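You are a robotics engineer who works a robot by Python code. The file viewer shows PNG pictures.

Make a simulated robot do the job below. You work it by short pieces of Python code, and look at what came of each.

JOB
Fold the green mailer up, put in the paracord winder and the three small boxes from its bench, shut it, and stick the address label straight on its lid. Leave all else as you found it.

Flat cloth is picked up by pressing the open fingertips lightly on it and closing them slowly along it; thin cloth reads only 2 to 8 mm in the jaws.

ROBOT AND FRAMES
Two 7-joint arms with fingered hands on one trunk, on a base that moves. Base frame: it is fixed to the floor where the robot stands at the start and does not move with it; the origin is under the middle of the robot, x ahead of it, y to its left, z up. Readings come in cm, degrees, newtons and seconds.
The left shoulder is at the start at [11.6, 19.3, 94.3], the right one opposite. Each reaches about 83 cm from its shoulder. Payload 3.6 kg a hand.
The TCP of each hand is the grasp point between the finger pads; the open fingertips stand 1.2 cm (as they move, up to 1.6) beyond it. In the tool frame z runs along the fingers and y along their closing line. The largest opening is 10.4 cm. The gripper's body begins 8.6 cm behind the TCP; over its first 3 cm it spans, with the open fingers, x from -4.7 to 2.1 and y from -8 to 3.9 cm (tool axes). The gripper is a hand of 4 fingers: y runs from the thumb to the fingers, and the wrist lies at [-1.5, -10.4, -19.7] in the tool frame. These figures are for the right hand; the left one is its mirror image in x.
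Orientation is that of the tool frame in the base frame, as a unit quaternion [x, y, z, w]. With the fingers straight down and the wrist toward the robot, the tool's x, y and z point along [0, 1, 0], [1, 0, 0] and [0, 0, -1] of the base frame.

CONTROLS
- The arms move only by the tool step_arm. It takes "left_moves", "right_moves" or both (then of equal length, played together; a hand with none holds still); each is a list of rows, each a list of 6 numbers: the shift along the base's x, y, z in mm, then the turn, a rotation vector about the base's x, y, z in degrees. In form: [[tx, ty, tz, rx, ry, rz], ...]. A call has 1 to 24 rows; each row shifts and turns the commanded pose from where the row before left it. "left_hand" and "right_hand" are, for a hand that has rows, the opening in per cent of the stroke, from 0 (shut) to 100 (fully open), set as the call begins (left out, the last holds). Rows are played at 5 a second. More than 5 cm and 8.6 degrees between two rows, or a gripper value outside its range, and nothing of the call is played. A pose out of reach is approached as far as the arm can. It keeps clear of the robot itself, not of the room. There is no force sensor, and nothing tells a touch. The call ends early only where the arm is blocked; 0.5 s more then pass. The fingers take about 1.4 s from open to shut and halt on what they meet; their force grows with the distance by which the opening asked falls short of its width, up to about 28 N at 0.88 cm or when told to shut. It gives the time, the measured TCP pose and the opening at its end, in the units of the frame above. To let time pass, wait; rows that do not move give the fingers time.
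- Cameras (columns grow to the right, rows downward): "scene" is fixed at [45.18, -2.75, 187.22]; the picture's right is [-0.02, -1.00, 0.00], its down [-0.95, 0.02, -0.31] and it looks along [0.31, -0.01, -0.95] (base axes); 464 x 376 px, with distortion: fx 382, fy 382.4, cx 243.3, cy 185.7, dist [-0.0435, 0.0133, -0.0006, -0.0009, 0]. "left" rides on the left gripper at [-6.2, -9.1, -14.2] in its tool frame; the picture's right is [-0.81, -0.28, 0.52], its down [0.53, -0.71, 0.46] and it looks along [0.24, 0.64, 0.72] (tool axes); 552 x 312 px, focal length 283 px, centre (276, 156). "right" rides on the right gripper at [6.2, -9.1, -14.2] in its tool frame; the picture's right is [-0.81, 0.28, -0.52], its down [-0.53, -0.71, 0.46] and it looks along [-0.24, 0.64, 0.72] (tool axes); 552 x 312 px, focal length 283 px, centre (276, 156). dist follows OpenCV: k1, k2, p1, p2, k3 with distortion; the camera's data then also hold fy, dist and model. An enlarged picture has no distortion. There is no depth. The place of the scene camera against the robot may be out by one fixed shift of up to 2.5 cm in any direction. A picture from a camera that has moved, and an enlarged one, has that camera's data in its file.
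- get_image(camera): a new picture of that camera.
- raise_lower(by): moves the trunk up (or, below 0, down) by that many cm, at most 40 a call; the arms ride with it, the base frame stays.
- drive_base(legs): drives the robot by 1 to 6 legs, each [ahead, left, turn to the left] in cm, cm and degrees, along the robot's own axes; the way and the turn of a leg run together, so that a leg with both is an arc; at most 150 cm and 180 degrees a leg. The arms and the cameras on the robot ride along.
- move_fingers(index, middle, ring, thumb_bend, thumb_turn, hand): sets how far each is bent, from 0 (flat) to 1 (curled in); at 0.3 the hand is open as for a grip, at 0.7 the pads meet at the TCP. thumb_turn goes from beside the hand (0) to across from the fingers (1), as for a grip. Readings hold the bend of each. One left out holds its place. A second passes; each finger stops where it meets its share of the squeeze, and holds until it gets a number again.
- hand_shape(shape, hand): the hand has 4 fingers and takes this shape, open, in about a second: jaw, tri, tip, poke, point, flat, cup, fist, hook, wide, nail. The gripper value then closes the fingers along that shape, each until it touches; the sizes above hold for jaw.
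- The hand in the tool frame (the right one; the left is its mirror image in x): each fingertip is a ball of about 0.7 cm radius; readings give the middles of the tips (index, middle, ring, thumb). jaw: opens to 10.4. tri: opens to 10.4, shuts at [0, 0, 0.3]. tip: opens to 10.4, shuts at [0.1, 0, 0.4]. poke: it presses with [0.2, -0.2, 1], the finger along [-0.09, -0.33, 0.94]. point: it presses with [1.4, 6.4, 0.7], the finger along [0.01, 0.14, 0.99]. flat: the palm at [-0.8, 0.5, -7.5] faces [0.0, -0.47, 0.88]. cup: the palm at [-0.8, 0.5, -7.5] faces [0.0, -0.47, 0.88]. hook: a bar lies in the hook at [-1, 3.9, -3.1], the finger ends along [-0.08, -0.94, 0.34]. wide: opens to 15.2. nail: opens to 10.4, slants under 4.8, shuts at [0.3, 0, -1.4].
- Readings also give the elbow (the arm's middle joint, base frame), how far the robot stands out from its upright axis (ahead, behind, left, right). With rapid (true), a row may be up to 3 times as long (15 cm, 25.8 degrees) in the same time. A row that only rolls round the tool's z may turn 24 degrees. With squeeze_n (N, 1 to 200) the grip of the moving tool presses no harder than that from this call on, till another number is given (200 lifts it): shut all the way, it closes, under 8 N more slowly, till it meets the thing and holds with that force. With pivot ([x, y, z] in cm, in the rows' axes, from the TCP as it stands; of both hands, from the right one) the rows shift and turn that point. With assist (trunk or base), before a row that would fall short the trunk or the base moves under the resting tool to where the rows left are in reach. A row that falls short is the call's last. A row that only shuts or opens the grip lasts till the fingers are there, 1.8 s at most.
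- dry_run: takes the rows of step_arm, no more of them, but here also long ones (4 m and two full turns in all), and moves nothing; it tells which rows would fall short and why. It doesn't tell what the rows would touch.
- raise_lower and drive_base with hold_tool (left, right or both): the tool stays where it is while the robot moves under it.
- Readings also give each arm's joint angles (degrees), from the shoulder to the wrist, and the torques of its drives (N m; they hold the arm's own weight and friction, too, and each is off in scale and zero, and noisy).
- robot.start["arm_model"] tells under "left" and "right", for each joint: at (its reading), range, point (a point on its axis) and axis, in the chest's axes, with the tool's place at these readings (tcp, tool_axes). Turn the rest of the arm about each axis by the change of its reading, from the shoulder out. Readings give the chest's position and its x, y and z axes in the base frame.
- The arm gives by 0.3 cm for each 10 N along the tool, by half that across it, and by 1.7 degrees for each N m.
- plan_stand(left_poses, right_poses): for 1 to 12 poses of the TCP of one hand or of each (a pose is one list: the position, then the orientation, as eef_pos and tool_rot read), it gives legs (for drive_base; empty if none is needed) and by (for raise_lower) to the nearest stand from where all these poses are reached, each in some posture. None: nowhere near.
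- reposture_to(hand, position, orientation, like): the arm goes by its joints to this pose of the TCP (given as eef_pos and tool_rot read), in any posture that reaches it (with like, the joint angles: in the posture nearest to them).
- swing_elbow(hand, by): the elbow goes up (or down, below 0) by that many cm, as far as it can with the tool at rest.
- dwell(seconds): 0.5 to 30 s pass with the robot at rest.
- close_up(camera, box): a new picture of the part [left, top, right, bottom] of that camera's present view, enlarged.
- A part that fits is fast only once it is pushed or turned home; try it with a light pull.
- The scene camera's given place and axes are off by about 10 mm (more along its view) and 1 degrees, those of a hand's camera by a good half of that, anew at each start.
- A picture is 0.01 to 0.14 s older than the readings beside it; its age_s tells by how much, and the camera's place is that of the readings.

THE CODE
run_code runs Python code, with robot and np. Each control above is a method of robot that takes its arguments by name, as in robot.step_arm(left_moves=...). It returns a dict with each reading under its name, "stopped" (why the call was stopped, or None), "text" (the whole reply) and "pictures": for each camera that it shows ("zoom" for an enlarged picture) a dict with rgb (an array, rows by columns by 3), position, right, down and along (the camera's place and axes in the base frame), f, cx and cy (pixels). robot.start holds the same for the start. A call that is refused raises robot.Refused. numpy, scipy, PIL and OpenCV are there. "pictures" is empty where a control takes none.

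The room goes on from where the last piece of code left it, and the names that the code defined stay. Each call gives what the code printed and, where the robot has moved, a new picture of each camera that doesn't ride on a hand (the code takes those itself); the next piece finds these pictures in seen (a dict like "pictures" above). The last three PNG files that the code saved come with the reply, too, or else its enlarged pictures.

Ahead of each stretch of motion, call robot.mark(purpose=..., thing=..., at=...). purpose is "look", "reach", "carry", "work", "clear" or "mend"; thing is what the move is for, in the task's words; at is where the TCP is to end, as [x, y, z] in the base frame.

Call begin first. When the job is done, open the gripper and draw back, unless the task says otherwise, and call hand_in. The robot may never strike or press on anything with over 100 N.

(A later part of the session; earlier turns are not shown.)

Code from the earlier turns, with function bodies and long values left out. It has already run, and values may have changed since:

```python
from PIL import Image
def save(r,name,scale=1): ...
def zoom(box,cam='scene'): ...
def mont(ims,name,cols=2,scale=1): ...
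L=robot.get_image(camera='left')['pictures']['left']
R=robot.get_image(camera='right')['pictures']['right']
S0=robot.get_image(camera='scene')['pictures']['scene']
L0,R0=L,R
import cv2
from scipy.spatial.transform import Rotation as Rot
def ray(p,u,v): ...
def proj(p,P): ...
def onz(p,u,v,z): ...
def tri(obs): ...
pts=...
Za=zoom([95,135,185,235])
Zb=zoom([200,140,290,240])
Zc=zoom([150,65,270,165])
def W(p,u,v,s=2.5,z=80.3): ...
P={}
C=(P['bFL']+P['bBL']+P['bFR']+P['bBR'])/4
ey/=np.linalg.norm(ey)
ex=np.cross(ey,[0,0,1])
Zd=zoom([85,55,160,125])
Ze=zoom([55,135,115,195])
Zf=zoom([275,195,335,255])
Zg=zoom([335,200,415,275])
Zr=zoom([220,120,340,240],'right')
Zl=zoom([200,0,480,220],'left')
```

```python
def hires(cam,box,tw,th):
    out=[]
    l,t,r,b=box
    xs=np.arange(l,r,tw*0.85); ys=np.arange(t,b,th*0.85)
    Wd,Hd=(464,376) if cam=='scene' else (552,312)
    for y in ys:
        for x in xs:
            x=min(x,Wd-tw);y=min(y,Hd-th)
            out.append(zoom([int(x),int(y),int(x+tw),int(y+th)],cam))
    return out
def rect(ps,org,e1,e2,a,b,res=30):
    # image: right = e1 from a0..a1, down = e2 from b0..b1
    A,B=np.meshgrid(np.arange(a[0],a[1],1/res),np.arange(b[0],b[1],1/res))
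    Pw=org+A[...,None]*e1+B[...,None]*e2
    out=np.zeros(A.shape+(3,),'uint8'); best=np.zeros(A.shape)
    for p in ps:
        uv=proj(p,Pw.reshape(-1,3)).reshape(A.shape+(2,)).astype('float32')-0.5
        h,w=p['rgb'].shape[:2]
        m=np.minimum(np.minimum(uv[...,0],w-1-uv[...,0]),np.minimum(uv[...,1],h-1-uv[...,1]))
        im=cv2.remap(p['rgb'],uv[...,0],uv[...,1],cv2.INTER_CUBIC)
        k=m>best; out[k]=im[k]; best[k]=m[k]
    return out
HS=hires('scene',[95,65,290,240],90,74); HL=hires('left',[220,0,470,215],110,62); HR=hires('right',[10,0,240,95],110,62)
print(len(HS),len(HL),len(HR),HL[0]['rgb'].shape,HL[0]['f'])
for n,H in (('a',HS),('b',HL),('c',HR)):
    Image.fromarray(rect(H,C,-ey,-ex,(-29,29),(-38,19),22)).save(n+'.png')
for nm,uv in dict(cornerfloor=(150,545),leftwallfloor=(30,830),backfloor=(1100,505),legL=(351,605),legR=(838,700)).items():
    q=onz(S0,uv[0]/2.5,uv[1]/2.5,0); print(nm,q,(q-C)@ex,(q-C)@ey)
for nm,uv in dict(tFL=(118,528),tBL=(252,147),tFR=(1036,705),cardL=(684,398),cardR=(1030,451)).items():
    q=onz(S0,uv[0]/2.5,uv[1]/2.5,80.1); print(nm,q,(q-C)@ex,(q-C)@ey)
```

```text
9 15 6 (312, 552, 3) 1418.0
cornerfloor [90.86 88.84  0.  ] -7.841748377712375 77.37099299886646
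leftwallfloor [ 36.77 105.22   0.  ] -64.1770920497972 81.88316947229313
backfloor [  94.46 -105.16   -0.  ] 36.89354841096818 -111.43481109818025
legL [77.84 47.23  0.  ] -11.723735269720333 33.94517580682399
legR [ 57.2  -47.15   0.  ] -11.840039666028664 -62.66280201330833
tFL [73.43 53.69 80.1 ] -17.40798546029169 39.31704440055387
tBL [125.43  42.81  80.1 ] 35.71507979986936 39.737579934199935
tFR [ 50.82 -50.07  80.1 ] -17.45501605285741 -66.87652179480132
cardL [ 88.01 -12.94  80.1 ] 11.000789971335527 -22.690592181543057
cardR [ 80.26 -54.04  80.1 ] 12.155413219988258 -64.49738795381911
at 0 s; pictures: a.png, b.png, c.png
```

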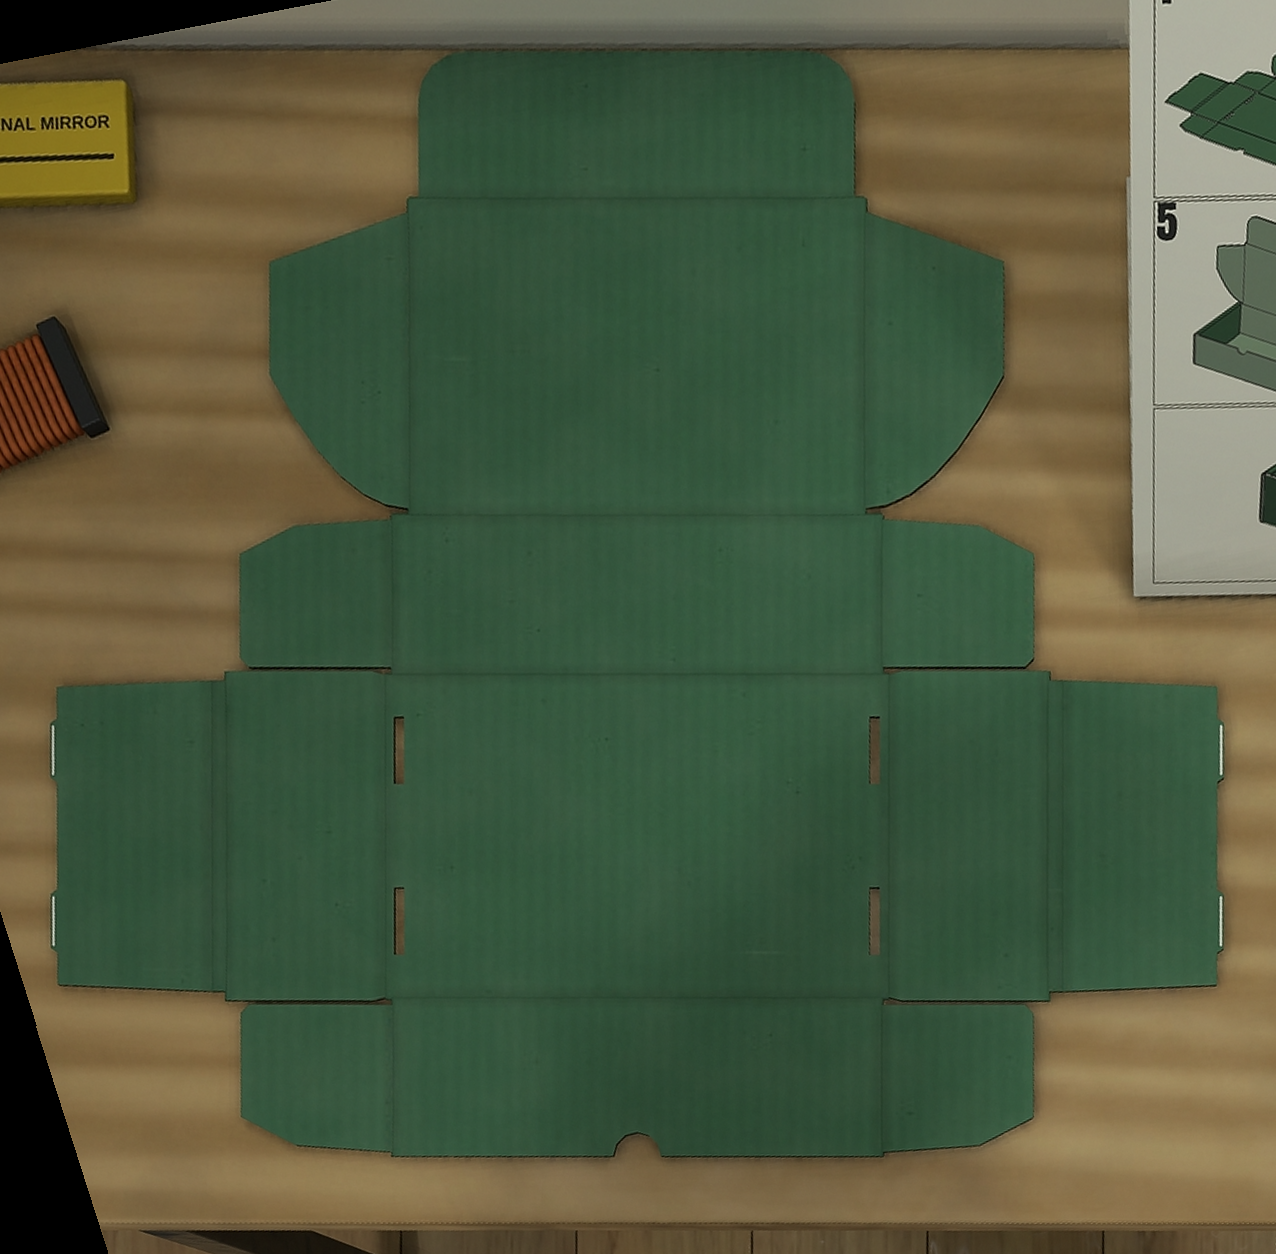

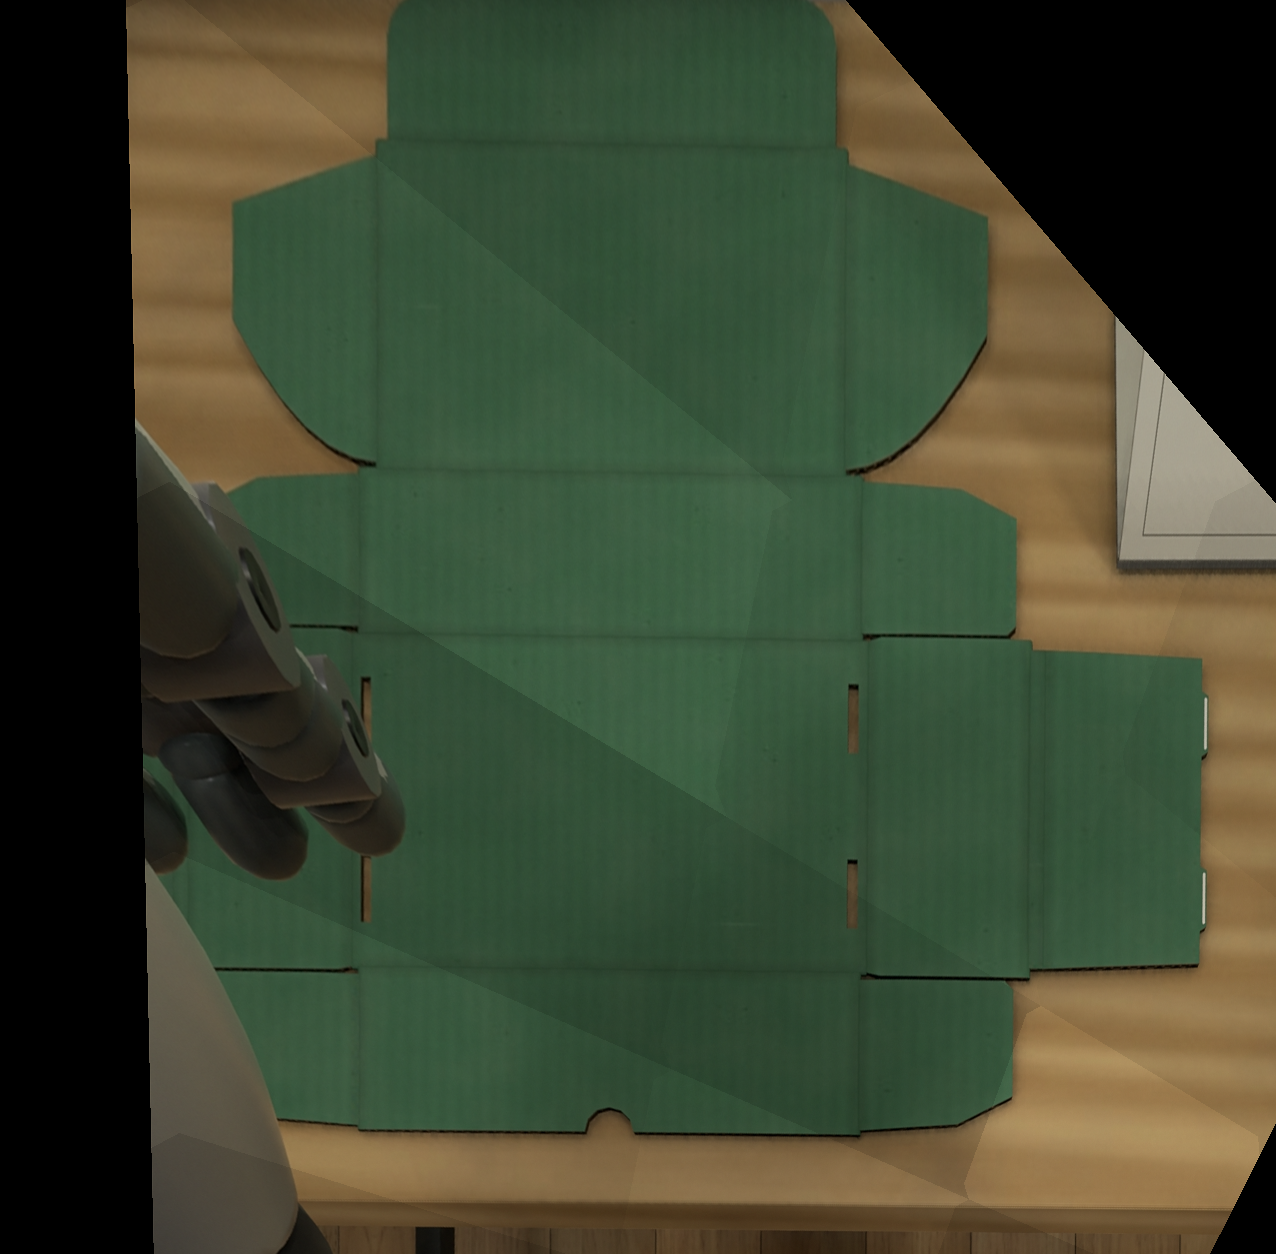

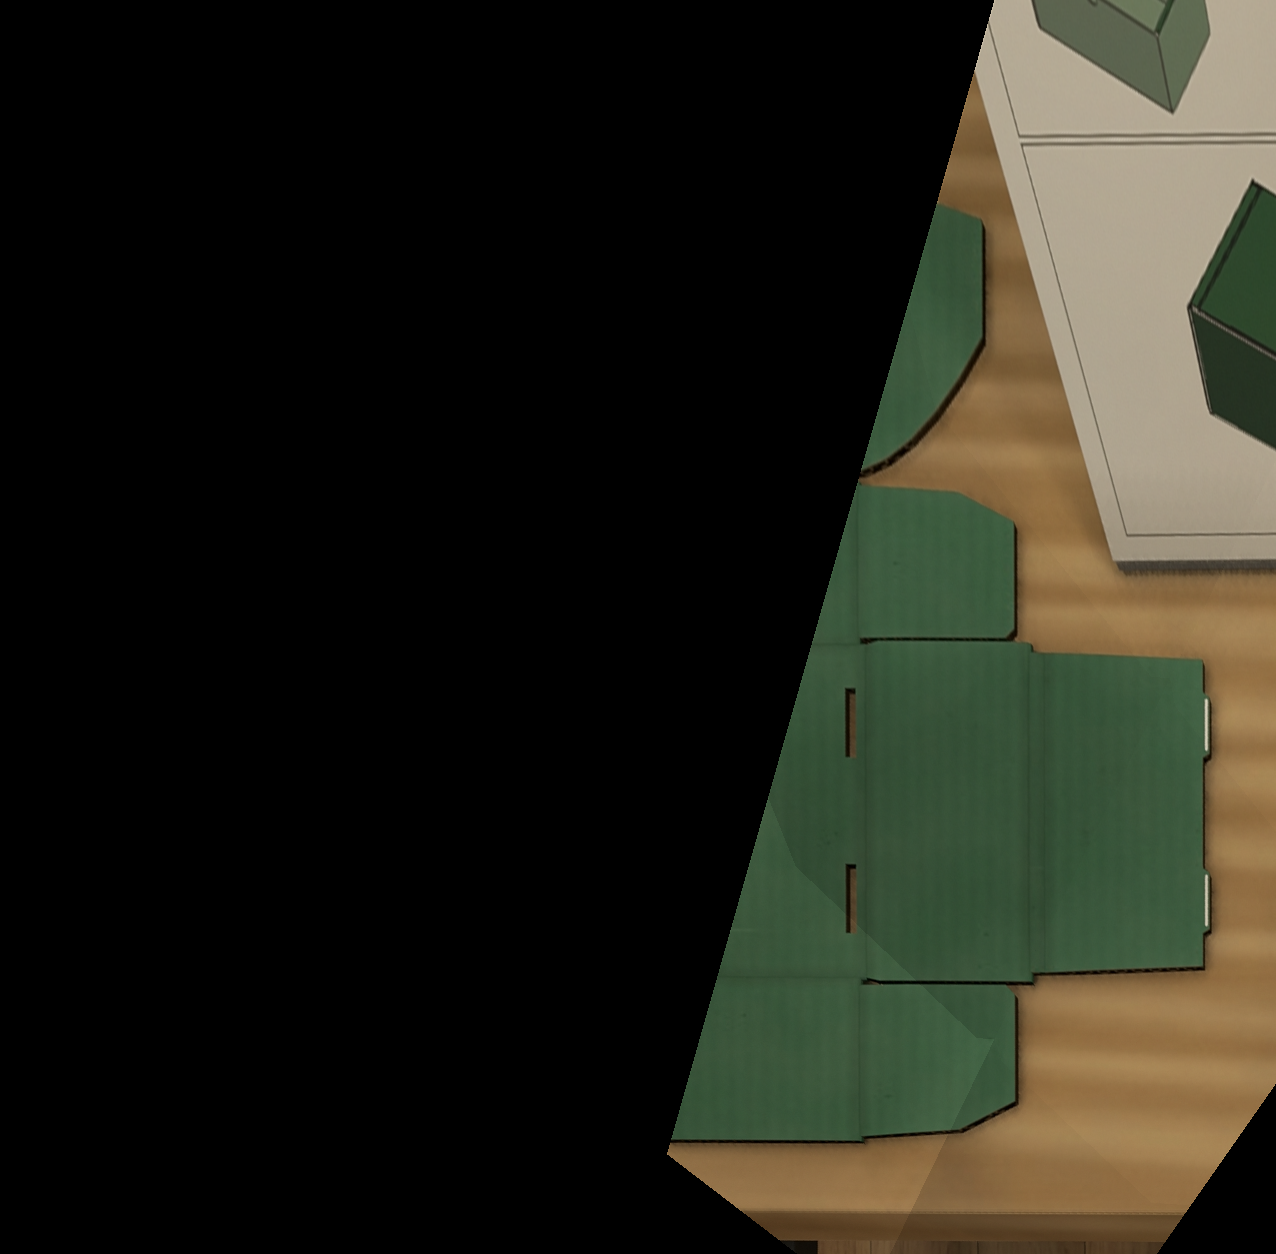

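```python
Z1=zoom([180,100,290,180],'left');Z2=zoom([265,100,375,180],'right')
Z3=zoom([135,235,185,275]);Z4=zoom([352,275,402,315])
mont([Z1,Z2,Z3,Z4],'a.png',2,1.3)
print([m for m in dir(robot) if not m.startswith('_')])
print(robot.start['text'])
import inspect
for m in ['step_arm','dry_run','move_fingers','hand_shape','raise_lower','drive_base','mark']:
    try: print(m,inspect.signature(getattr(robot,m)),getattr(robot,m).__doc__)
    except Exception as e: print(m,e)
```

```text
['Refused', 'start']
t: 0.0
left_eef_pos: [51.81, 12.87, 106.95]
left_tool_rot: [0.707, 0.707, 0.0, 0.0]
left_width: 10.38
left_shape: jaw
left_bend: [0.3, 0.3, 0.3, 0.3, 0.97]
left_fingertips: [[-0.64, 5.78, 0.3], [1.11, 5.91, 0.35], [2.8, 6.06, 0.0], [-0.03, -5.94, 0.23]]
left_joint angles: [156.4, 34.8, -58.9, 96.8, 82.7, -115.2, 57.7]
left_joint torques: [9.66, -2.03, 7.25, -2.39, -0.5, 0.45, -0.06]
left_elbow: [35.43, 35.11, 107.42]
right_eef_pos: [42.86, -28.16, 107.87]
right_tool_rot: [0.707, 0.707, 0.0, 0.001]
right_width: 10.35
right_shape: jaw
right_bend: [0.3, 0.3, 0.3, 0.3, 0.97]
right_fingertips: [[0.59, 5.82, 0.3], [-1.12, 5.93, 0.42], [-2.77, 5.91, 0.0], [0.01, -5.84, 0.23]]
right_joint angles: [168.7, 63.2, -64.2, 106.4, -81.7, 115.2, -134.9]
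right_joint torques: [5.88, -6.34, 5.33, -1.53, -0.31, -0.84, 0.04]
right_elbow: [23.5, -45.94, 105.21]
trunk travel left (down, up): [-17.4, 36.2]
robot x, y, heading: [0.04, 0.06, 0.1]
stands out: [59.4, 29.8, 42.7, 53.2]
chest position: [10.23, 0.02, 95.51]
chest axes: [[0.7554, 0.0, -0.6553], [0.0, 1.0, 0.0], [0.6553, 0.0, 0.7554]]
step_arm (**given) None
dry_run (**given) None
move_fingers (**given) None
hand_shape (**given) None
raise_lower (**given) None
drive_base (**given) None
mark (**given) None
at 0 s; pictures: a.png
```

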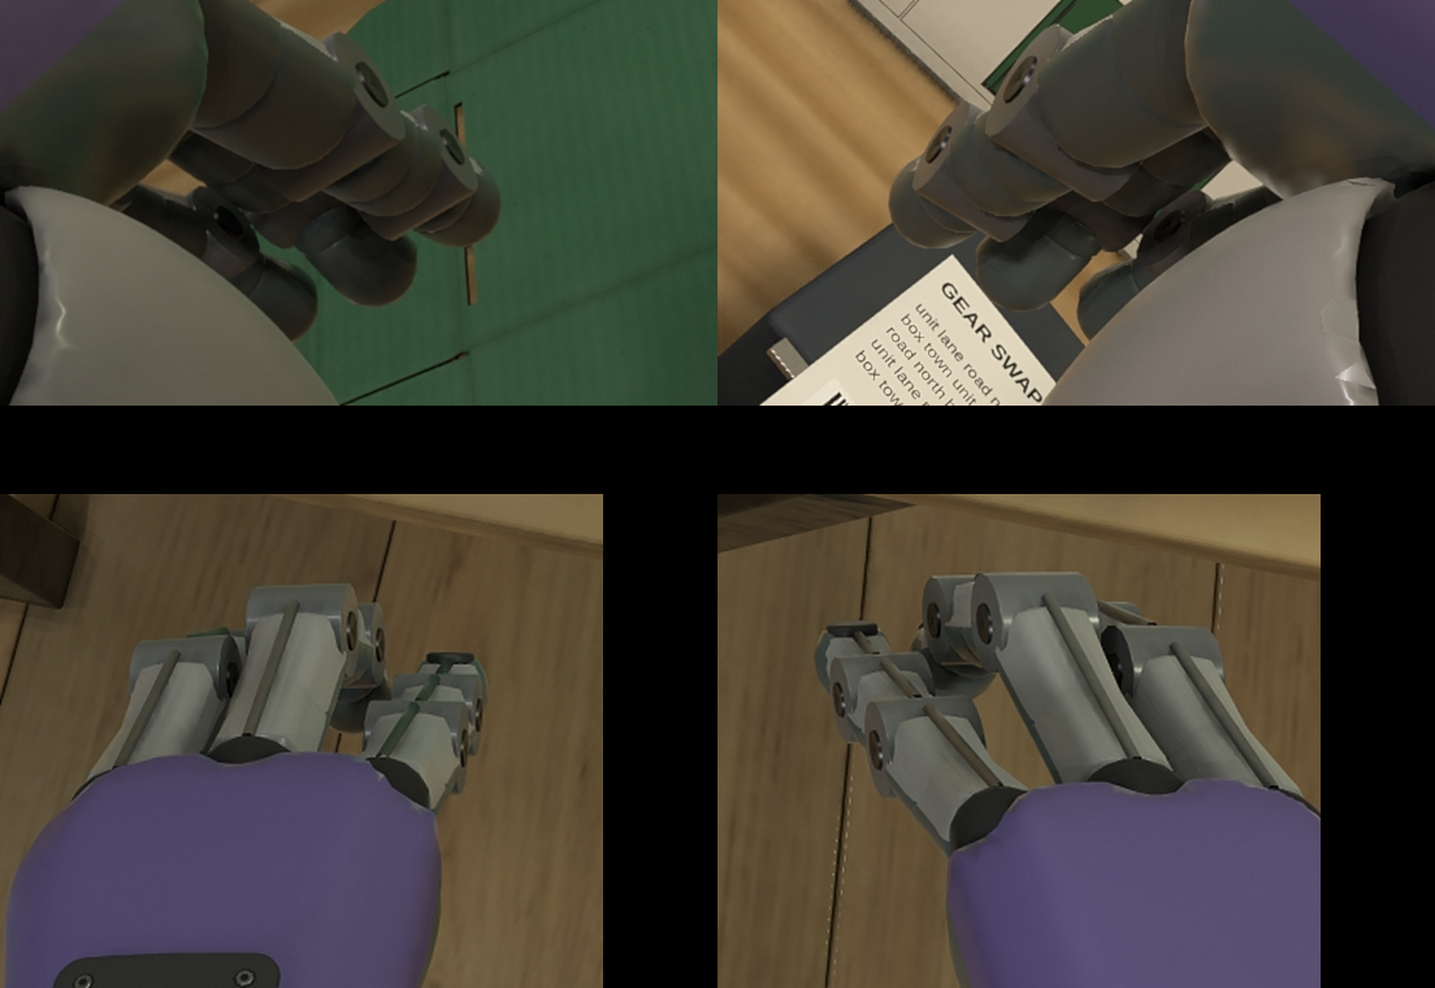

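```python
from scipy.optimize import least_squares
AM=robot.start['arm_model']
def rv(a,deg): a=np.array(a,float); return Rot.from_rotvec(a/np.linalg.norm(a)*np.radians(deg)).as_matrix()
def _rod(a,t):
    c,s=np.cos(t),np.sin(t);x,y,z=a;C_=1-c
    return np.array([[c+x*x*C_,x*y*C_-z*s,x*z*C_+y*s],[y*x*C_+z*s,c+y*y*C_,y*z*C_-x*s],[z*x*C_-y*s,z*y*C_+x*s,c+z*z*C_]])
def fk(h,q,chest):
    m=AM[h];Rm=np.eye(3);t=np.zeros(3);pts=[]
    for i in range(7):
        a=np.array(m['axis'][i]);a=a/np.linalg.norm(a);p=np.array(m['point'][i])
        pts.append(Rm@p+t)
        Ri=_rod(a,np.radians(q[i]-m['at'][i])); t=t+Rm@(p-Ri@p); Rm=Rm@Ri
    cp,cR=chest
    return cp+cR@(Rm@np.array(m['tcp'])+t), cR@Rm@np.array(m['tool_axes']).T, np.array([cp+cR@p for p in pts])
def chest_of(r): return np.array(r['chest position']),np.array(r['chest axes']).T
st=robot.start
print(fk('left',st['left_joint angles'],chest_of(st)))
print(fk('left',[0,0,0,0,0,0,0],(np.zeros(3),np.eye(3))))
# working frame: bench frame T (origin at blank's base centre, bench top)
YAW=-12.5; T0=np.array([83.2,12.1,80.2]); TR=rv([0,0,1],YAW)
def T2W(p): return T0+TR@np.array(p,float)
def W2T(p): return (np.array(p,float)-T0)@TR
RD=np.array([[0,1,0],[1,0,0],[0,0,-1.]]).T
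def ori(yaw=0,pitch=0,roll=0):
    # bench-frame tool orientation: from fingers-down; roll about tool z, pitch lifts the fingers forward, yaw about vertical
    return rv([0,0,1],yaw)@rv([0,-1,0],pitch)@RD@rv([0,0,1],roll)
def pose(p,Rt): return list(np.round(T2W(p),2))+list(np.round(Rot.from_matrix(TR@Rt).as_quat(),4))
Lp=[pose([4,0,1],ori(-70)),pose([-9,0,1],ori(-70)),pose([-12,9,4],ori(-90)),pose([-22,18,-2],ori(-30,50)),pose([5,14,20],ori(-70,30))]
Rp=[pose([-28,-5,-4],ori(30,50)),pose([-12,-9,4],ori(90)),pose([-22,-18,-2],ori(30,50)),pose([5,-14,20],ori(70,30)),pose([8,-14,2],ori(70,30))]
r=robot.plan_stand(left_poses=[[float(x) for x in p] for p in Lp],right_poses=[[float(x) for x in p] for p in Rp]); print(r['text'])
```

```text
(array([ 51.91,  12.92, 106.85]), array([[ 0.,  1., -0.],
       [ 1., -0.,  0.],
       [ 0., -0., -1.]]), array([[ 11.74,  12.48,  94.2 ],
       [ 11.74,  19.28,  94.2 ],
       [ 18.68,  24.63,  97.5 ],
       [ 35.51,  35.04, 107.19],
       [ 38.93,  29.38, 114.24],
       [ 41.48,  14.4 , 126.58],
       [ 44.79,  14.4 , 122.19]]))
(array([ -1.51,  17.76, -82.04]), array([[ 0. ,  0.8, -0.6],
       [ 1. , -0. , -0. ],
       [-0. , -0.6, -0.8]]), array([[  2.  ,  12.46,   0.  ],
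       [  2.  ,  19.26,   0.  ],
       [  2.  ,  19.26,  -9.36],
       [  4.92,  19.27, -31.2 ],
       [  2.01,  19.26, -40.42],
       [  2.02,  19.27, -60.  ],
       [  2.02,  19.26, -65.5 ]]))
legs: [[37.5, 22.5, 0.0]]
by: 20.0
at 0 s; pictures: scene
```

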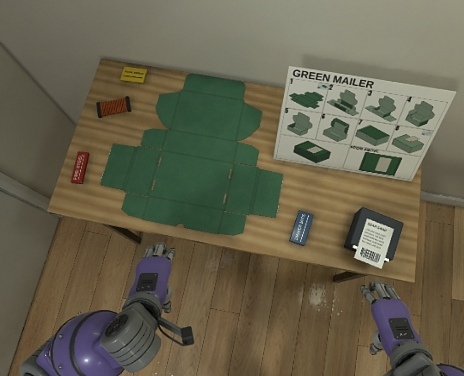

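```python
def show(r,keys=('t','left_eef_pos','right_eef_pos','left_joint angles','right_joint angles','left_elbow','right_elbow','chest position','chest axes','stands out','robot x, y, heading','trunk travel left (down, up)','stopped')):
    for k in keys:
        if k in r: print(k,r[k])
robot.mark(purpose='reach',thing='green mailer',at=[float(x) for x in T2W([3,0,1])])
r=robot.raise_lower(by=22,hold_tool='both'); print(r['text']); last=r
```

```text
t: 4.0
left_eef_pos: [51.73, 12.94, 106.96]
left_tool_rot: [0.707, 0.707, -0.001, 0.0]
left_width: 10.38
left_shape: jaw
left_bend: [0.3, 0.3, 0.3, 0.3, 0.97]
left_fingertips: [[-0.64, 5.78, 0.3], [1.11, 5.91, 0.35], [2.8, 6.06, 0.0], [-0.03, -5.94, 0.23]]
left_joint angles: [122.2, 46.4, -73.2, 117.5, 66.2, -92.9, 67.1]
left_joint torques: [10.48, -1.19, 10.42, -1.0, -0.53, 0.24, -0.03]
left_elbow: [30.54, 39.89, 118.18]
right_eef_pos: [42.87, -28.1, 107.75]
right_tool_rot: [0.707, 0.707, -0.001, 0.0]
right_width: 10.35
right_shape: jaw
right_bend: [0.3, 0.3, 0.3, 0.3, 0.97]
right_fingertips: [[0.59, 5.82, 0.3], [-1.12, 5.93, 0.42], [-2.77, 5.91, 0.0], [0.01, -5.84, 0.23]]
right_joint angles: [138.3, 82.3, -84.5, 132.3, -99.7, 82.9, -129.5]
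right_joint torques: [5.84, -3.37, 8.32, -0.95, -0.29, -0.64, 0.03]
right_elbow: [13.98, -49.63, 118.63]
trunk travel left (down, up): [-39.4, 14.2]
robot x, y, heading: [0.04, 0.06, 0.1]
stands out: [59.4, 26.0, 46.8, 56.4]
chest position: [5.46, -0.01, 116.84]
chest axes: [[0.8761, 0.0, -0.4821], [0.0, 1.0, 0.0], [0.4821, 0.0, 0.8761]]
at 4 s; pictures: scene
```

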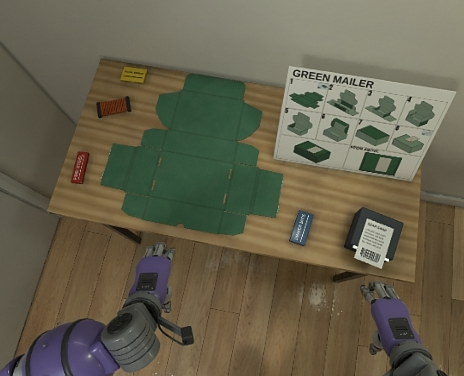

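```python
def ik(h,p,Rw,chest,q0,wq=0.002,elbow=None):
    rg=np.array(AM[h]['range']); q0=np.clip(np.array(q0,float),rg[:,0]+.01,rg[:,1]-.01)
    mid=rg.mean(1); half=(rg[:,1]-rg[:,0])/2
    def f(q):
        P_,R_,J=fk(h,q,chest)
        return np.r_[P_-p,Rot.from_matrix(R_@Rw.T).as_rotvec()*30,wq*(q-q0),0.3*((q-mid)/half)**4]
    s=least_squares(f,q0,bounds=(rg[:,0],rg[:,1]),max_nfev=40)
    e=f(s.x); return s.x,np.linalg.norm(e[:3]),np.degrees(np.linalg.norm(e[3:6])/30)
ch=chest_of(last)
tests=[('left',[4,0,1],ori(-70)),('left',[-9,0,1],ori(-70)),('left',[-12,9,4],ori(-90)),('left',[5,14,20],ori(-70,30)),('left',[-12,3,1],ori(-90,25)),
('right',[-28,-5,-4],ori(30,50)),('right',[-28,-5,-4],ori(0,50)),('right',[-12,-9,4],ori(90)),('right',[-22,-18,-2],ori(30,50)),('right',[5,-14,20],ori(70,30)),('right',[8,-14,2],ori(70,30)),('right',[8,-14,2],ori(90,-20)),('right',[-5,-14,3],ori(130,0))]
for X in (-48,-53,-58):
    print(X)
    for h,p,Rt in tests:
        c=(np.array([X+ch[0][0],0,ch[0][2]-80.2]),ch[1])
        q,e,a=ik(h,np.array(p,float),Rt,c,last[h+'_joint angles'] if h=='left' else np.array(last['left_joint angles'])*[1,1,1,1,-1,-1,-1])
        print(' ',h,p,np.round(q),round(e,1),round(a,1),fk(h,q,c)[2][3].round())
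```

```text
-48
  left [4, 0, 1] [ 91.  32. -77.  92.  76. -52. -16.] 0.0 0.0 [-16.  33.  23.]
  left [-9, 0, 1] [ 91.  42. -88. 122.  55. -50.  13.] 0.0 0.0 [-19.  38.  24.]
  left [-12, 9, 4] [ 87.  59. -78. 126.  86. -54. -30.] 0.0 0.0 [-25.  45.  26.]
  left [5, 14, 20] [ 73.  53. -33. 100. 111. -59. -46.] 0.0 0.0 [-25.  43.  23.]
  left [-12, 3, 1] [ 53.  50. -51. 115. 100. -46. -60.] 0.0 0.0 [-30.  42.  17.]
  right [-28, -5, -4] [ 119.  -23. -147.  142. -164.  115.  -27.] 13.3 27.6 [-13.  -6.  33.]
  right [-28, -5, -4] [ 115.  -23. -147.  133. -139.  115.   -5.] 11.2 28.2 [-13.  -6.  32.]
  right [-12, -9, 4] [ 142.   40. -147.  131. -115.   12. -172.] 1.8 4.2 [-17. -38.  43.]
  right [-22, -18, -2] [ 112.  117. -147.  133. -147.  -32. -172.] 9.3 12.6 [-54. -48.  35.]
  right [5, -14, 20] [ 153.   54. -145.  100. -164.  -34. -107.] 0.0 0.0 [-23. -44.  45.]
  right [8, -14, 2] [ 117.   45. -133.   77. -153.  -40. -130.] 0.0 0.0 [-17. -40.  33.]
  right [8, -14, 2] [ 139.   23. -147.  105. -109.   21. -172.] 5.8 18.3 [-12. -30.  43.]
  right [-5, -14, 3] [ 137.   28. -147.  126. -140.   11. -172.] 11.5 25.6 [-13. -33.  42.]
-53
  left [4, 0, 1] [ 91.  25. -72.  77.  80. -55. -27.] 0.0 0.0 [-19.  30.  23.]
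  left [-9, 0, 1] [ 91.  39. -85. 111.  64. -49.   3.] 0.0 0.0 [-23.  37.  24.]
  left [-12, 9, 4] [ 86.  53. -72. 115.  90. -59. -38.] 0.0 0.0 [-28.  43.  25.]
  left [5, 14, 20] [ 84.  49. -43.  87. 115. -60. -52.] 0.0 0.0 [-27.  41.  25.]
  left [-12, 3, 1] [ 60.  46. -53. 105. 105. -50. -65.] 0.0 0.0 [-32.  40.  17.]
  right [-28, -5, -4] [ -15.   41.  -22.  120. -164.  -22. -172.] 4.7 13.6 [-61. -39.  16.]
  right [-28, -5, -4] [ 106.   -8. -147.  124. -164.  115.  -26.] 10.9 24.3 [-16. -13.  27.]
  right [-12, -9, 4] [ 142.   36. -147.  124. -113.    9. -172.] 2.8 7.3 [-21. -36.  44.]
  right [-22, -18, -2] [ 117.  109. -147.  129. -140.  -31. -172.] 9.2 13.1 [-55. -49.  33.]
  right [5, -14, 20] [ 147.   47. -142.   87. -161.  -41. -106.] 0.0 0.0 [-25. -41.  44.]
  right [8, -14, 2] [ 114.   36. -133.   60. -152.  -48. -124.] 0.0 0.0 [-20. -36.  32.]
  right [8, -14, 2] [ 137.   21. -147.   98. -109.   18. -172.] 6.9 22.1 [-17. -29.  43.]
  right [-5, -14, 3] [ 100.    9. -147.    2. -164. -108. -134.] 6.2 24.0 [-17. -22.  23.]
-58
  left [4, 0, 1] [ 92.  16. -67.  57.  84. -58. -40.] 0.0 0.0 [-23.  25.  23.]
  left [-9, 0, 1] [ 91.  35. -81.  99.  72. -50.  -9.] 0.0 0.0 [-26.  35.  23.]
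  left [-12, 9, 4] [ 86.  47. -68. 103.  93. -64. -44.] 0.0 0.0 [-31.  40.  24.]
  left [5, 14, 20] [ 89.  39. -41.  70. 112. -67. -58.] 0.0 0.0 [-28.  37.  25.]
  left [-12, 3, 1] [ 67.  41. -55.  93. 109. -54. -69.] 0.0 0.0 [-34.  38.  17.]
  right [-28, -5, -4] [  -7.   39.  -23.  119. -164.  -16. -172.] 3.7 11.2 [-63. -38.  14.]
  right [-28, -5, -4] [ 108.   -7. -147.  121. -164.  115.  -26.] 8.9 20.4 [-21. -14.  27.]
  right [-12, -9, 4] [ 141.   33. -147.  118. -111.    6. -172.] 3.7 10.6 [-25. -35.  44.]
  right [-22, -18, -2] [ -12.   44.   -9.  117. -162.  -21. -172.] 0.0 0.0 [-63. -41.  16.]
  right [5, -14, 20] [ 140.   39. -140.   70. -159.  -48. -104.] 0.0 0.0 [-26. -37.  43.]
  right [8, -14, 2] [ 107.   24. -133.   30. -151.  -62. -116.] 0.0 0.0 [-22. -30.  28.]
  right [8, -14, 2] [ 135.   20. -147.   91. -110.   16. -172.] 7.9 25.9 [-21. -28.  42.]
  right [-5, -14, 3] [ 102.    9. -147.    2. -164. -105. -134.] 3.2 22.6 [-22. -22.  24.]
at 4 s; pictures: none, as the robot has not moved
```

```python
tests=[('right',[-28,-5,-4],ori(30,50)),('right',[-28,-5,-4],ori(0,50)),('right',[-28,-5,-4],ori(0,30)),('right',[-28,-5,-4],ori(45,30)),('right',[-16,-5,5],ori(30,30)),('right',[-12,-9,4],ori(90)),('right',[-22,-18,-2],ori(30,50)),('right',[5,-14,20],ori(70,30)),('right',[8,-14,2],ori(70,30)),('right',[8,-14,2],ori(90,-20)),('right',[-5,-14,3],ori(130,0)),('right',[-5,-14,3],ori(0,0)),('right',[-12,-25,1],ori(-90,0))]
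for X in (-50,-55):
    print(X)
    for h,p,Rt in tests:
        c=(np.array([X+ch[0][0],0,ch[0][2]-80.2]),ch[1])
        for seed in ([80,45,-70,110,80,-55,-20],[10,45,-20,110,90,30,0]):
            q,e,a=ik(h,np.array(p,float),Rt,c,seed)
            print(' ',h,p,np.round(q),round(e,1),round(a,1),fk(h,q,c)[2][3].round(),end=' | ')
        print()
```

```text
-50
  right [-28, -5, -4] [-11.  44. -48. 120.  53.  40. -51.] 0.0 0.0 [-56. -39.  16.] |   right [-28, -5, -4] [-13.  42. -44. 120.  50.  38. -48.] 0.0 0.0 [-58. -39.  16.] | 
  right [-28, -5, -4] [ 15.  34. -87. 113. -99. -89. 101.] 0.0 0.0 [-49. -34.   9.] |   right [-28, -5, -4] [-20.  20. -45. 113.  54.  56. -65.] 0.0 0.0 [-64. -28.  14.] | 
  right [-28, -5, -4] [ 10.  36. -79. 130. -79. -82.  85.] 0.0 0.0 [-51. -35.  10.] |   right [-28, -5, -4] [-18.  24. -49. 130.  91.  53. -98.] 0.0 0.0 [-63. -30.  14.] | 
  right [-28, -5, -4] [ 28.  64. -83. 136. 111.  38. -91.] 0.0 0.0 [-43. -46.  19.] |   right [-28, -5, -4] [-23.  35. -20. 136.  36. -11. -34.] 0.0 0.0 [-62. -36.  17.] | 
  right [-16, -5, 5] [  2.  30. -26. 144.  -3. -39.  16.] 1.8 1.3 [-53. -34.  10.] |   right [-16, -5, 5] [ -2.  22. -20. 144.   7. -39.   0.] 1.8 1.3 [-55. -30.   9.] | 
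  right [-12, -9, 4] [ 81.  56. -69. 122.  86. -59. -34.] 0.0 0.0 [-27. -44.  24.] |   right [-12, -9, 4] [ 68.  52. -53. 122.  82. -68. -35.] 0.0 0.0 [-28. -42.  20.] | 
  right [-22, -18, -2] [-15.  65. -32. 121.  57.  46. -31.] 0.0 0.0 [-51. -47.  24.] |   right [-22, -18, -2] [-14.  66. -33. 121.  58.  47. -32.] 0.0 0.0 [-51. -47.  24.] | 
  right [5, -14, 20] [ 75.  49. -32.  95. 109. -62. -47.] 0.0 0.0 [-26. -42.  23.] |   right [5, -14, 20] [ 72.  47. -27.  95. 106. -65. -46.] 0.0 0.0 [-26. -41.  21.] | 
  right [8, -14, 2] [ 64.  35. -30.  71. 107. -62. -76.] 0.0 0.0 [-26. -36.  15.] |   right [8, -14, 2] [ 64.  35. -31.  71. 107. -62. -76.] 0.0 0.0 [-26. -36.  15.] | 
  right [8, -14, 2] [100.  28. -77.  66.  88. -76. -56.] 0.0 0.0 [-15. -32.  27.] |   right [8, -14, 2] [ 96.  27. -70.  66.  82. -80. -57.] 0.0 0.0 [-16. -31.  25.] | 
  right [-5, -14, 3] [ 93.  43. -75.  87. 109. -85. -90.] 0.0 0.0 [-20. -38.  26.] |   right [-5, -14, 3] [ 88.  42. -68.  87. 105. -89. -89.] 0.0 0.0 [-21. -38.  24.] | 
  right [-5, -14, 3] [ 71.  51. -64. 131.  25. -85.  70.] 0.0 0.0 [-27. -42.  20.] |   right [-5, -14, 3] [  31.   -4.  -13.  130.  164.   97. -172.] 1.6 5.2 [-39. -16.   5.] | 
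  right [-12, -25, 1] [ 107.   49. -108.  124.   61. -110.  170.] 0.0 0.0 [-21. -41.  30.] |   right [-12, -25, 1] [  32.  -16.    0.  124.  121.  112. -121.] 0.0 0.0 [-38. -11.   6.] | 
-55
  right [-28, -5, -4] [ -9.  39. -39. 120.  52.  29. -47.] 0.0 0.0 [-62. -37.  14.] |   right [-28, -5, -4] [ -9.  40. -40. 120.  54.  30. -48.] 0.0 0.0 [-61. -38.  14.] | 
  right [-28, -5, -4] [ 11.  32. -73. 115. -98. -77. 101.] 0.0 0.0 [-56. -34.   9.] |   right [-28, -5, -4] [-15.  17. -42. 115.  60.  49. -69.] 0.0 0.0 [-67. -27.  12.] | 
  right [-28, -5, -4] [ 11.  34. -70. 130. -71. -76.  80.] 0.0 0.0 [-55. -34.   9.] |   right [-28, -5, -4] [  -7.   25.  -51.  130.  104.   57. -106.] 0.0 0.0 [-63. -30.  11.] | 
  right [-28, -5, -4] [-13.  33. -19. 134.  37. -19. -30.] 0.0 0.0 [-64. -36.  14.] |   right [-28, -5, -4] [-13.  34. -20. 134.  35. -18. -27.] 0.0 0.0 [-63. -36.  14.] | 
  right [-16, -5, 5] [ 22.  42. -37. 142.  -6. -47.  36.] 0.0 0.0 [-48. -39.  11.] |   right [-16, -5, 5] [  9.  20. -19. 142.  12. -49.   0.] 0.0 0.0 [-55. -29.   7.] | 
  right [-12, -9, 4] [ 83.  50. -67. 110.  90. -62. -40.] 0.0 0.0 [-29. -42.  24.] |   right [-12, -9, 4] [ 74.  47. -55. 110.  86. -70. -41.] 0.0 0.0 [-30. -40.  21.] | 
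  right [-22, -18, -2] [ -4.  65. -35. 119.  62.  40. -30.] 0.0 0.0 [-54. -47.  22.] |   right [-22, -18, -2] [ -7.  63. -30. 119.  59.  38. -28.] 0.0 0.0 [-55. -46.  22.] | 
  right [5, -14, 20] [ 82.  42. -35.  80. 108. -66. -53.] 0.0 0.0 [-27. -39.  23.] |   right [5, -14, 20] [ 80.  40. -30.  80. 105. -69. -52.] 0.0 0.0 [-27. -38.  22.] | 
  right [8, -14, 2] [ 74.  27. -31.  51. 107. -67. -83.] 0.0 0.0 [-26. -32.  18.] |   right [8, -14, 2] [ 73.  26. -27.  51. 103. -69. -83.] 0.0 0.0 [-26. -32.  17.] | 
  right [8, -14, 2] [102.  16. -74.  39.  88. -79. -70.] 0.0 0.0 [-18. -25.  28.] |   right [8, -14, 2] [100.  15. -66.  39.  80. -81. -71.] 0.0 0.0 [-18. -25.  27.] | 
  right [-5, -14, 3] [ 97.  35. -76.  71. 110. -89. -98.] 0.0 0.0 [-22. -35.  26.] |   right [-5, -14, 3] [ 94.  34. -70.  71. 106. -92. -97.] 0.0 0.0 [-23. -35.  25.] | 
  right [-5, -14, 3] [ 75.  47. -63. 120.  28. -81.  65.] 0.0 0.0 [-30. -40.  20.] |   right [-5, -14, 3] [ 125.   50. -147.  122.  164.   49.  -46.] 5.3 20.4 [-27. -42.  36.] | 
  right [-12, -25, 1] [ 109.   45. -107.  114.   62. -107.  163.] 0.0 0.0 [-24. -39.  31.] |   right [-12, -25, 1] [  41.  -15.    2.  114.  122.  111. -119.] 0.0 0.0 [-39. -11.   7.] |
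at 4 s; pictures: none, as the robot has not moved
```

```python
from scipy.spatial.transform import Slerp
def q2R(q): return Rot.from_quat(q).as_matrix()
def meas(h,r=None):
    r=r or last
    return W2T(r[h+'_eef_pos']),TR.T@q2R(r[h+'_tool_rot'])
def tips(h,r=None):
    r=r or last; p,Rt=meas(h,r); return p+np.array(r[h+'_fingertips'])@Rt.T
def chestT(r=None):
    r=r or last; c,cR=chest_of(r); return W2T(c),TR.T@cR
c=(np.array([-52+ch[0][0],0,ch[0][2]-80.2]),ch[1])
for yaw,pit in ((30,35),(45,35),(45,25),(20,30)):
    q=[-10,42,-40,120,52,25,-47]; print(yaw,pit)
    for tp in ([-24,-4,6],[-23,-2,-2],[-20.5,-2,-1],[-19,-2,4],[-12,-2,4.5]):
        Rt=ori(yaw,pit); p=np.array(tp)-Rt@[-1,10.6,-1.9]
        q,e,a=ik('right',p,Rt,c,q); print('  ',np.round(q),round(e,1),round(a,1),fk('right',q,c)[2][[3,5]].round().ravel())
print('left')
for yaw in (-50,-70,-90):
  q=last['left_joint angles']
  for p in ([4,4,12],[4,0,1],[-4,0,1]):
    q,e,a=ik('left',np.array(p,float),ori(yaw),c,q); print('  ',yaw,np.round(q),round(e,1),round(a,1))
```

```text
30 35
   [-19.  51. -42. 137.  90.  32. -86.] 0.0 0.0 [-59. -42.  20. -48. -18.   9.]
   [ -7.  43. -49. 119.  81.  31. -74.] 0.0 0.0 [-58. -39.  15. -47. -16.   1.]
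   [ -5.  42. -47. 122.  89.  29. -80.] 0.0 0.0 [-57. -39.  14. -44. -16.   2.]
   [ -1.  48. -50. 133. 106.  34. -96.] 0.0 0.0 [-54. -41.  15. -43. -16.   7.]
   [ 19.  51. -59. 131. 124.  38. -99.] 0.0 0.0 [-47. -42.  14. -36. -16.   7.]
45 35
   [-27.  52. -19. 137.  61.   7. -50.] 0.0 0.0 [-60. -43.  22. -43. -24.   9.]
   [ -7.  49. -39. 119.  53.  14. -43.] 0.0 0.0 [-56. -41.  17. -42. -22.   1.]
   [ -6.  47. -35. 121.  56.   9. -43.] 0.0 0.0 [-56. -41.  16. -40. -22.   2.]
   [  5.  60. -48. 132. 103.  19. -82.] 0.0 0.0 [-50. -45.  19. -38. -22.   7.]
   [ 30.  62. -62. 127. 119.  20. -85.] 0.0 0.0 [-43. -45.  19. -31. -22.   7.]
45 25
   [  1.  74. -54. 144. 114.  30. -93.] 0.9 1.2 [-48. -49.  25. -42. -24.  12.]
   [ 11.  62. -63. 130. 115.  27. -94.] 0.0 0.0 [-49. -46.  19. -41. -21.   5.]
   [ 23.  64. -70. 131. 122.  29. -96.] 0.0 0.0 [-45. -46.  19. -39. -21.   6.]
   [  38.   70.  -82.  141.  132.   36. -100.] 0.0 0.0 [-42. -47.  22. -37. -21.  11.]
   [ 67.  67. -98. 136. 144.  34. -96.] 0.0 0.0 [-36. -47.  24. -30. -21.  12.]
20 30
   [ -17.   44.  -51.  141.   99.   45. -102.] 0.0 0.0 [-61. -39.  18. -49. -14.  11.]
   [ -9.  37. -53. 123.  94.  42. -91.] 0.0 0.0 [-59. -36.  14. -48. -12.   3.]
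   [ -5.  37. -53. 126. 102.  42. -97.] 0.0 0.0 [-58. -36.  13. -46. -12.   4.]
   [  -1.   41.  -57.  136.  113.   49. -108.] 0.0 0.0 [-56. -38.  13. -44. -12.   9.]
   [  19.   43.  -62.  135.  130.   54. -111.] 0.0 0.0 [-48. -39.  11. -37. -12.   9.]
left
   -50 [103.  37. -76.  98.  72. -60.  10.] 0.0 0.0
   -50 [ 91.  29. -78.  89.  60. -51.  10.] 0.0 0.0
   -50 [ 85.  36. -76. 109.  48. -57.  24.] 0.0 0.0
   -70 [ 99.  34. -68.  89.  86. -65. -22.] 0.0 0.0
   -70 [ 90.  26. -72.  80.  79. -55. -25.] 0.0 0.0
   -70 [ 84.  34. -72. 102.  67. -56.  -9.] 0.0 0.0
   -90 [ 99.  28. -64.  77.  96. -76. -48.] 0.0 0.0
   -90 [ 91.  21. -68.  67.  91. -66. -55.] 0.0 0.0
   -90 [ 86.  31. -70.  93.  84. -62. -39.] 0.0 0.0
at 4 s; pictures: none, as the robot has not moved
```

```python
def fl(x): return [float(v) for v in x]
def call(name,**kw):
    global last
    r=getattr(robot,name)(**kw); last=r
    if r.get('stopped'): print('STOPPED',r['stopped'])
    return r
robot.mark(purpose='reach',thing='green mailer, front wall',at=fl(T2W([-27,-6,-9])))
r=call('hand_shape',shape='flat',hand='right'); print(r['right_fingertips'],r['right_bend'])
Rt=ori(30,35); pT=np.array([-26,-6,5.])-Rt@[-1,10.6,-1.9]
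pR=pT-np.array([-54,0,-80.2])
print(pR)
r=call('reposture_to',hand='right',position=fl(pR),orientation=fl(Rot.from_matrix(Rt).as_quat()),like=[-15,50,-45,132,90,30,-85])
show(r)
R1=robot.get_image(camera='right')['pictures']['right']; save(R1,'a.png',2)
```

```text
[[1.2, 9.45, -2.22], [-1.02, 10.48, -1.62], [-3.21, 9.35, -1.97], [4.93, 5.08, -4.3]] [0.01, 0.02, 0.04, 0.33, 0.18]
[20.92 -8.93 77.56]
t 10.1
left_eef_pos [51.8, 12.94, 107.02]
right_eef_pos [21.02, -8.86, 77.53]
left_joint angles [122.1, 46.4, -73.1, 117.5, 66.1, -92.9, 67.1]
right_joint angles [-18.6, 54.8, -41.5, 134.8, 85.2, 34.1, -77.1]
left_elbow [30.64, 40.31, 118.25]
right_elbow [-5.67, -43.83, 101.13]
chest position [5.56, 0.02, 117.13]
chest axes [[0.8768, 0.0, -0.4808], [0.0, 1.0, -0.0001], [0.4808, 0.0001, 0.8768]]
stands out [59.4, 26.0, 46.8, 51.0]
robot x, y, heading [0.04, 0.06, 0.1]
trunk travel left (down, up) [-39.4, 14.2]
stopped None
at 10 s; pictures: scene, a.png
```

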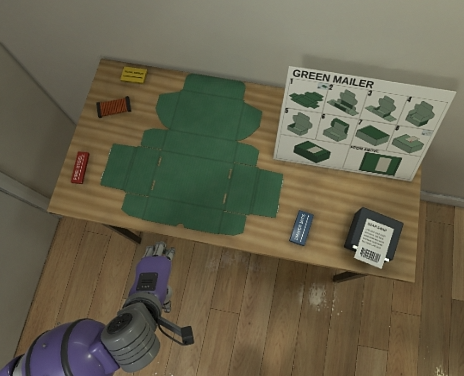

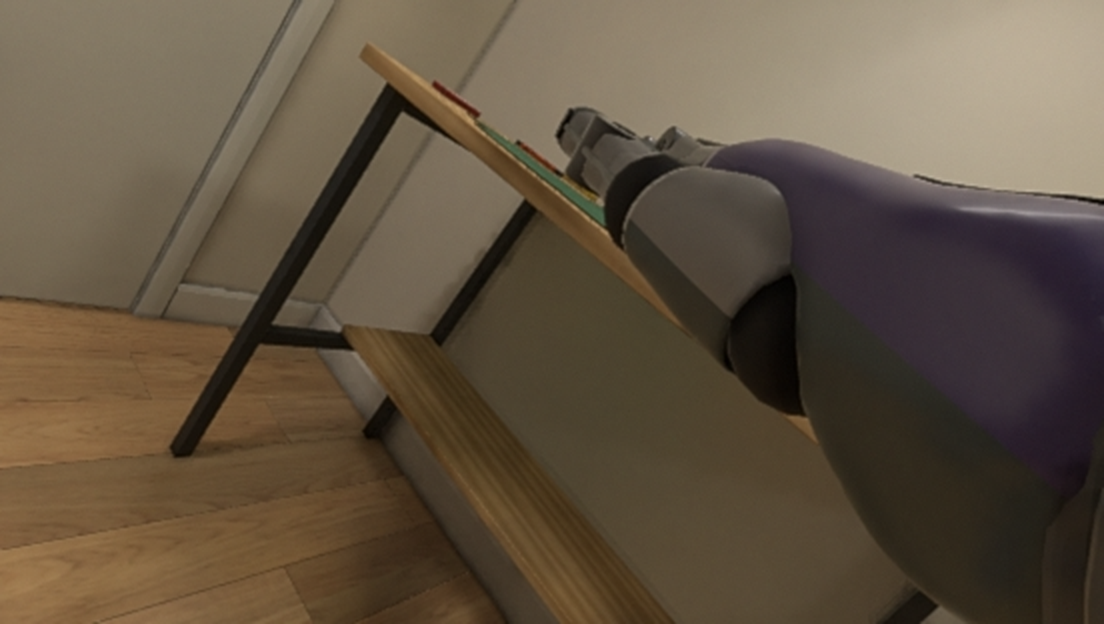

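```python
robot.mark(purpose='reach',thing='green mailer',at=fl(T2W([4,0,1])))
r=call('drive_base',legs=[[27.7,27.0,-12.5]]); show(r)
print(meas('left'),meas('right'),W2T(list(r['robot x, y, heading'][:2])+[0]))
def pic(c): return robot.get_image(camera=c)['pictures'][c]
L1=pic('left');R1=pic('right'); mont([L1,R1],'a.png',1,2)
```

```text
t 13.2
left_eef_pos [83.39, 25.02, 107.05]
right_eef_pos [48.58, 10.48, 77.65]
left_joint angles [122.1, 46.4, -73.1, 117.6, 66.1, -92.9, 67.2]
right_joint angles [-18.7, 54.8, -41.5, 134.9, 85.1, 34.1, -76.9]
left_elbow [68.53, 55.94, 118.18]
right_elbow [15.01, -17.59, 101.26]
chest position [35.47, 22.64, 117.16]
chest axes [[0.8565, -0.1891, -0.4803], [0.216, 0.9764, 0.0007], [0.4688, -0.1043, 0.8771]]
stands out [59.3, 26.0, 46.7, 51.1]
robot x, y, heading [30.31, 23.71, -12.5]
trunk travel left (down, up) [-39.4, 14.2]
stopped None
(array([-2.61, 12.65, 26.85]), array([[-0.,  1.,  0.],
       [ 1.,  0.,  0.],
       [ 0.,  0., -1.]])) (array([-33.45,  -9.07,  -2.55]), array([[-0.5 ,  0.71,  0.5 ],
       [ 0.87,  0.41,  0.29],
       [-0.  ,  0.58, -0.82]])) [-54.15  -0.11 -80.2 ]
at 13 s; pictures: scene, a.png
```

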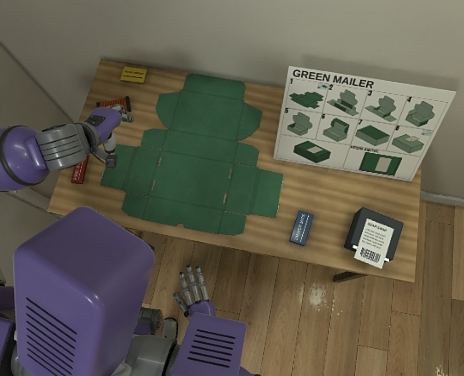

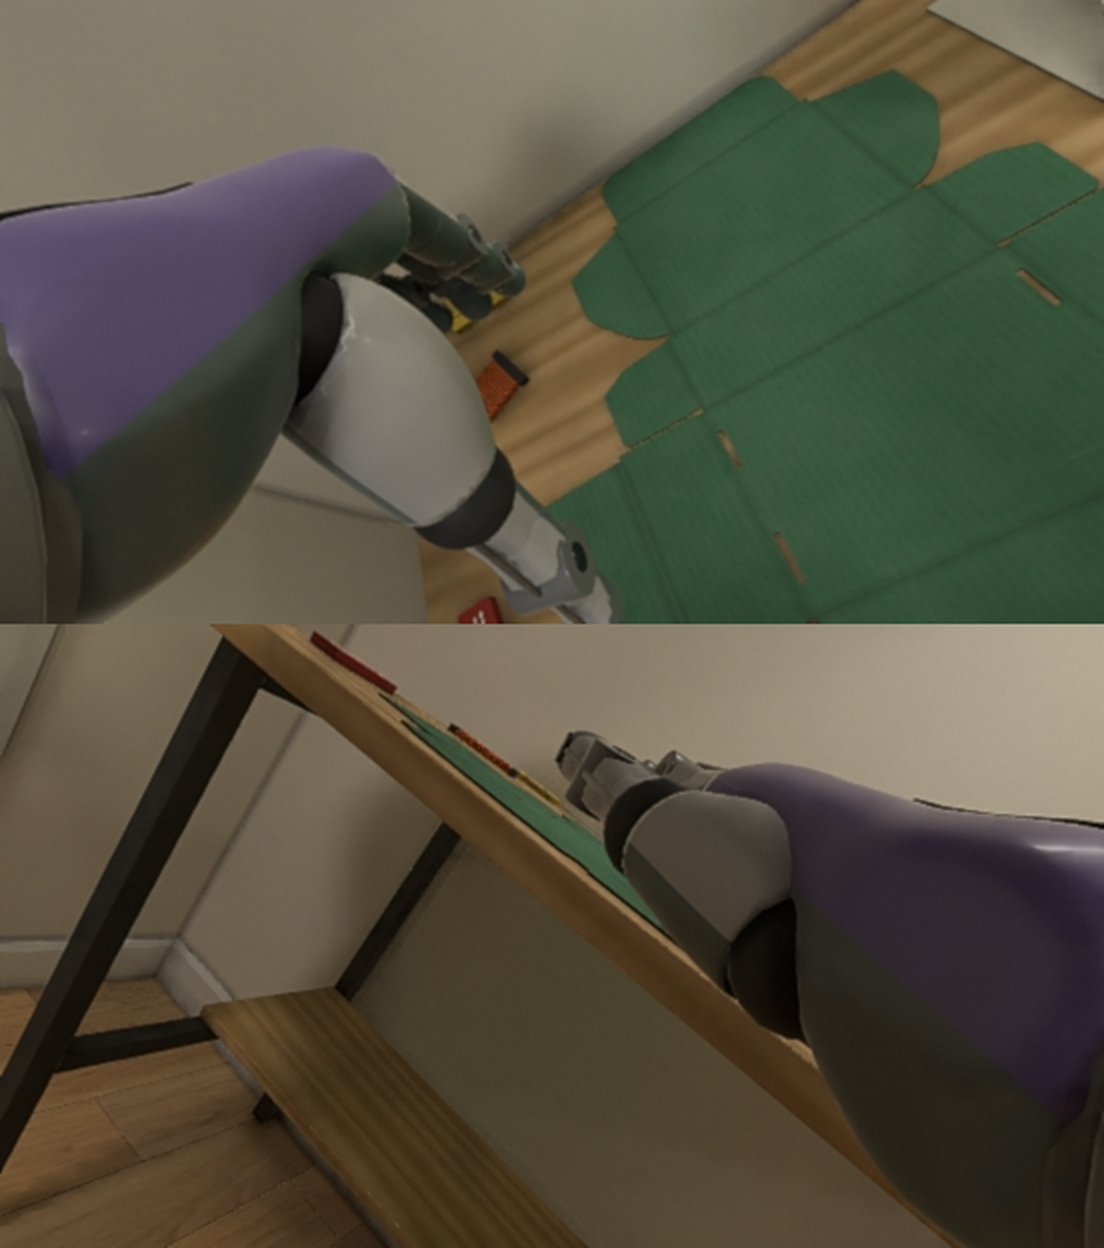

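```python
Z1=zoom([175,20,265,72],'right');Z2=zoom([240,60,350,160],'right');Z3=zoom([265,40,345,90],'right');Z4=zoom([165,258,225,315])
mont([Z1,Z2,Z3,Z4],'a.png',2,1.4)
HL1=hires('left',[270,20,552,312],150,85); HR1=[Z1,Z2]
Image.fromarray(rect(HL1,C,-ey,-ex,(-29,29),(-38,19),22)).save('b.png')
```

```text
at 13 s; pictures: a.png, b.png
```

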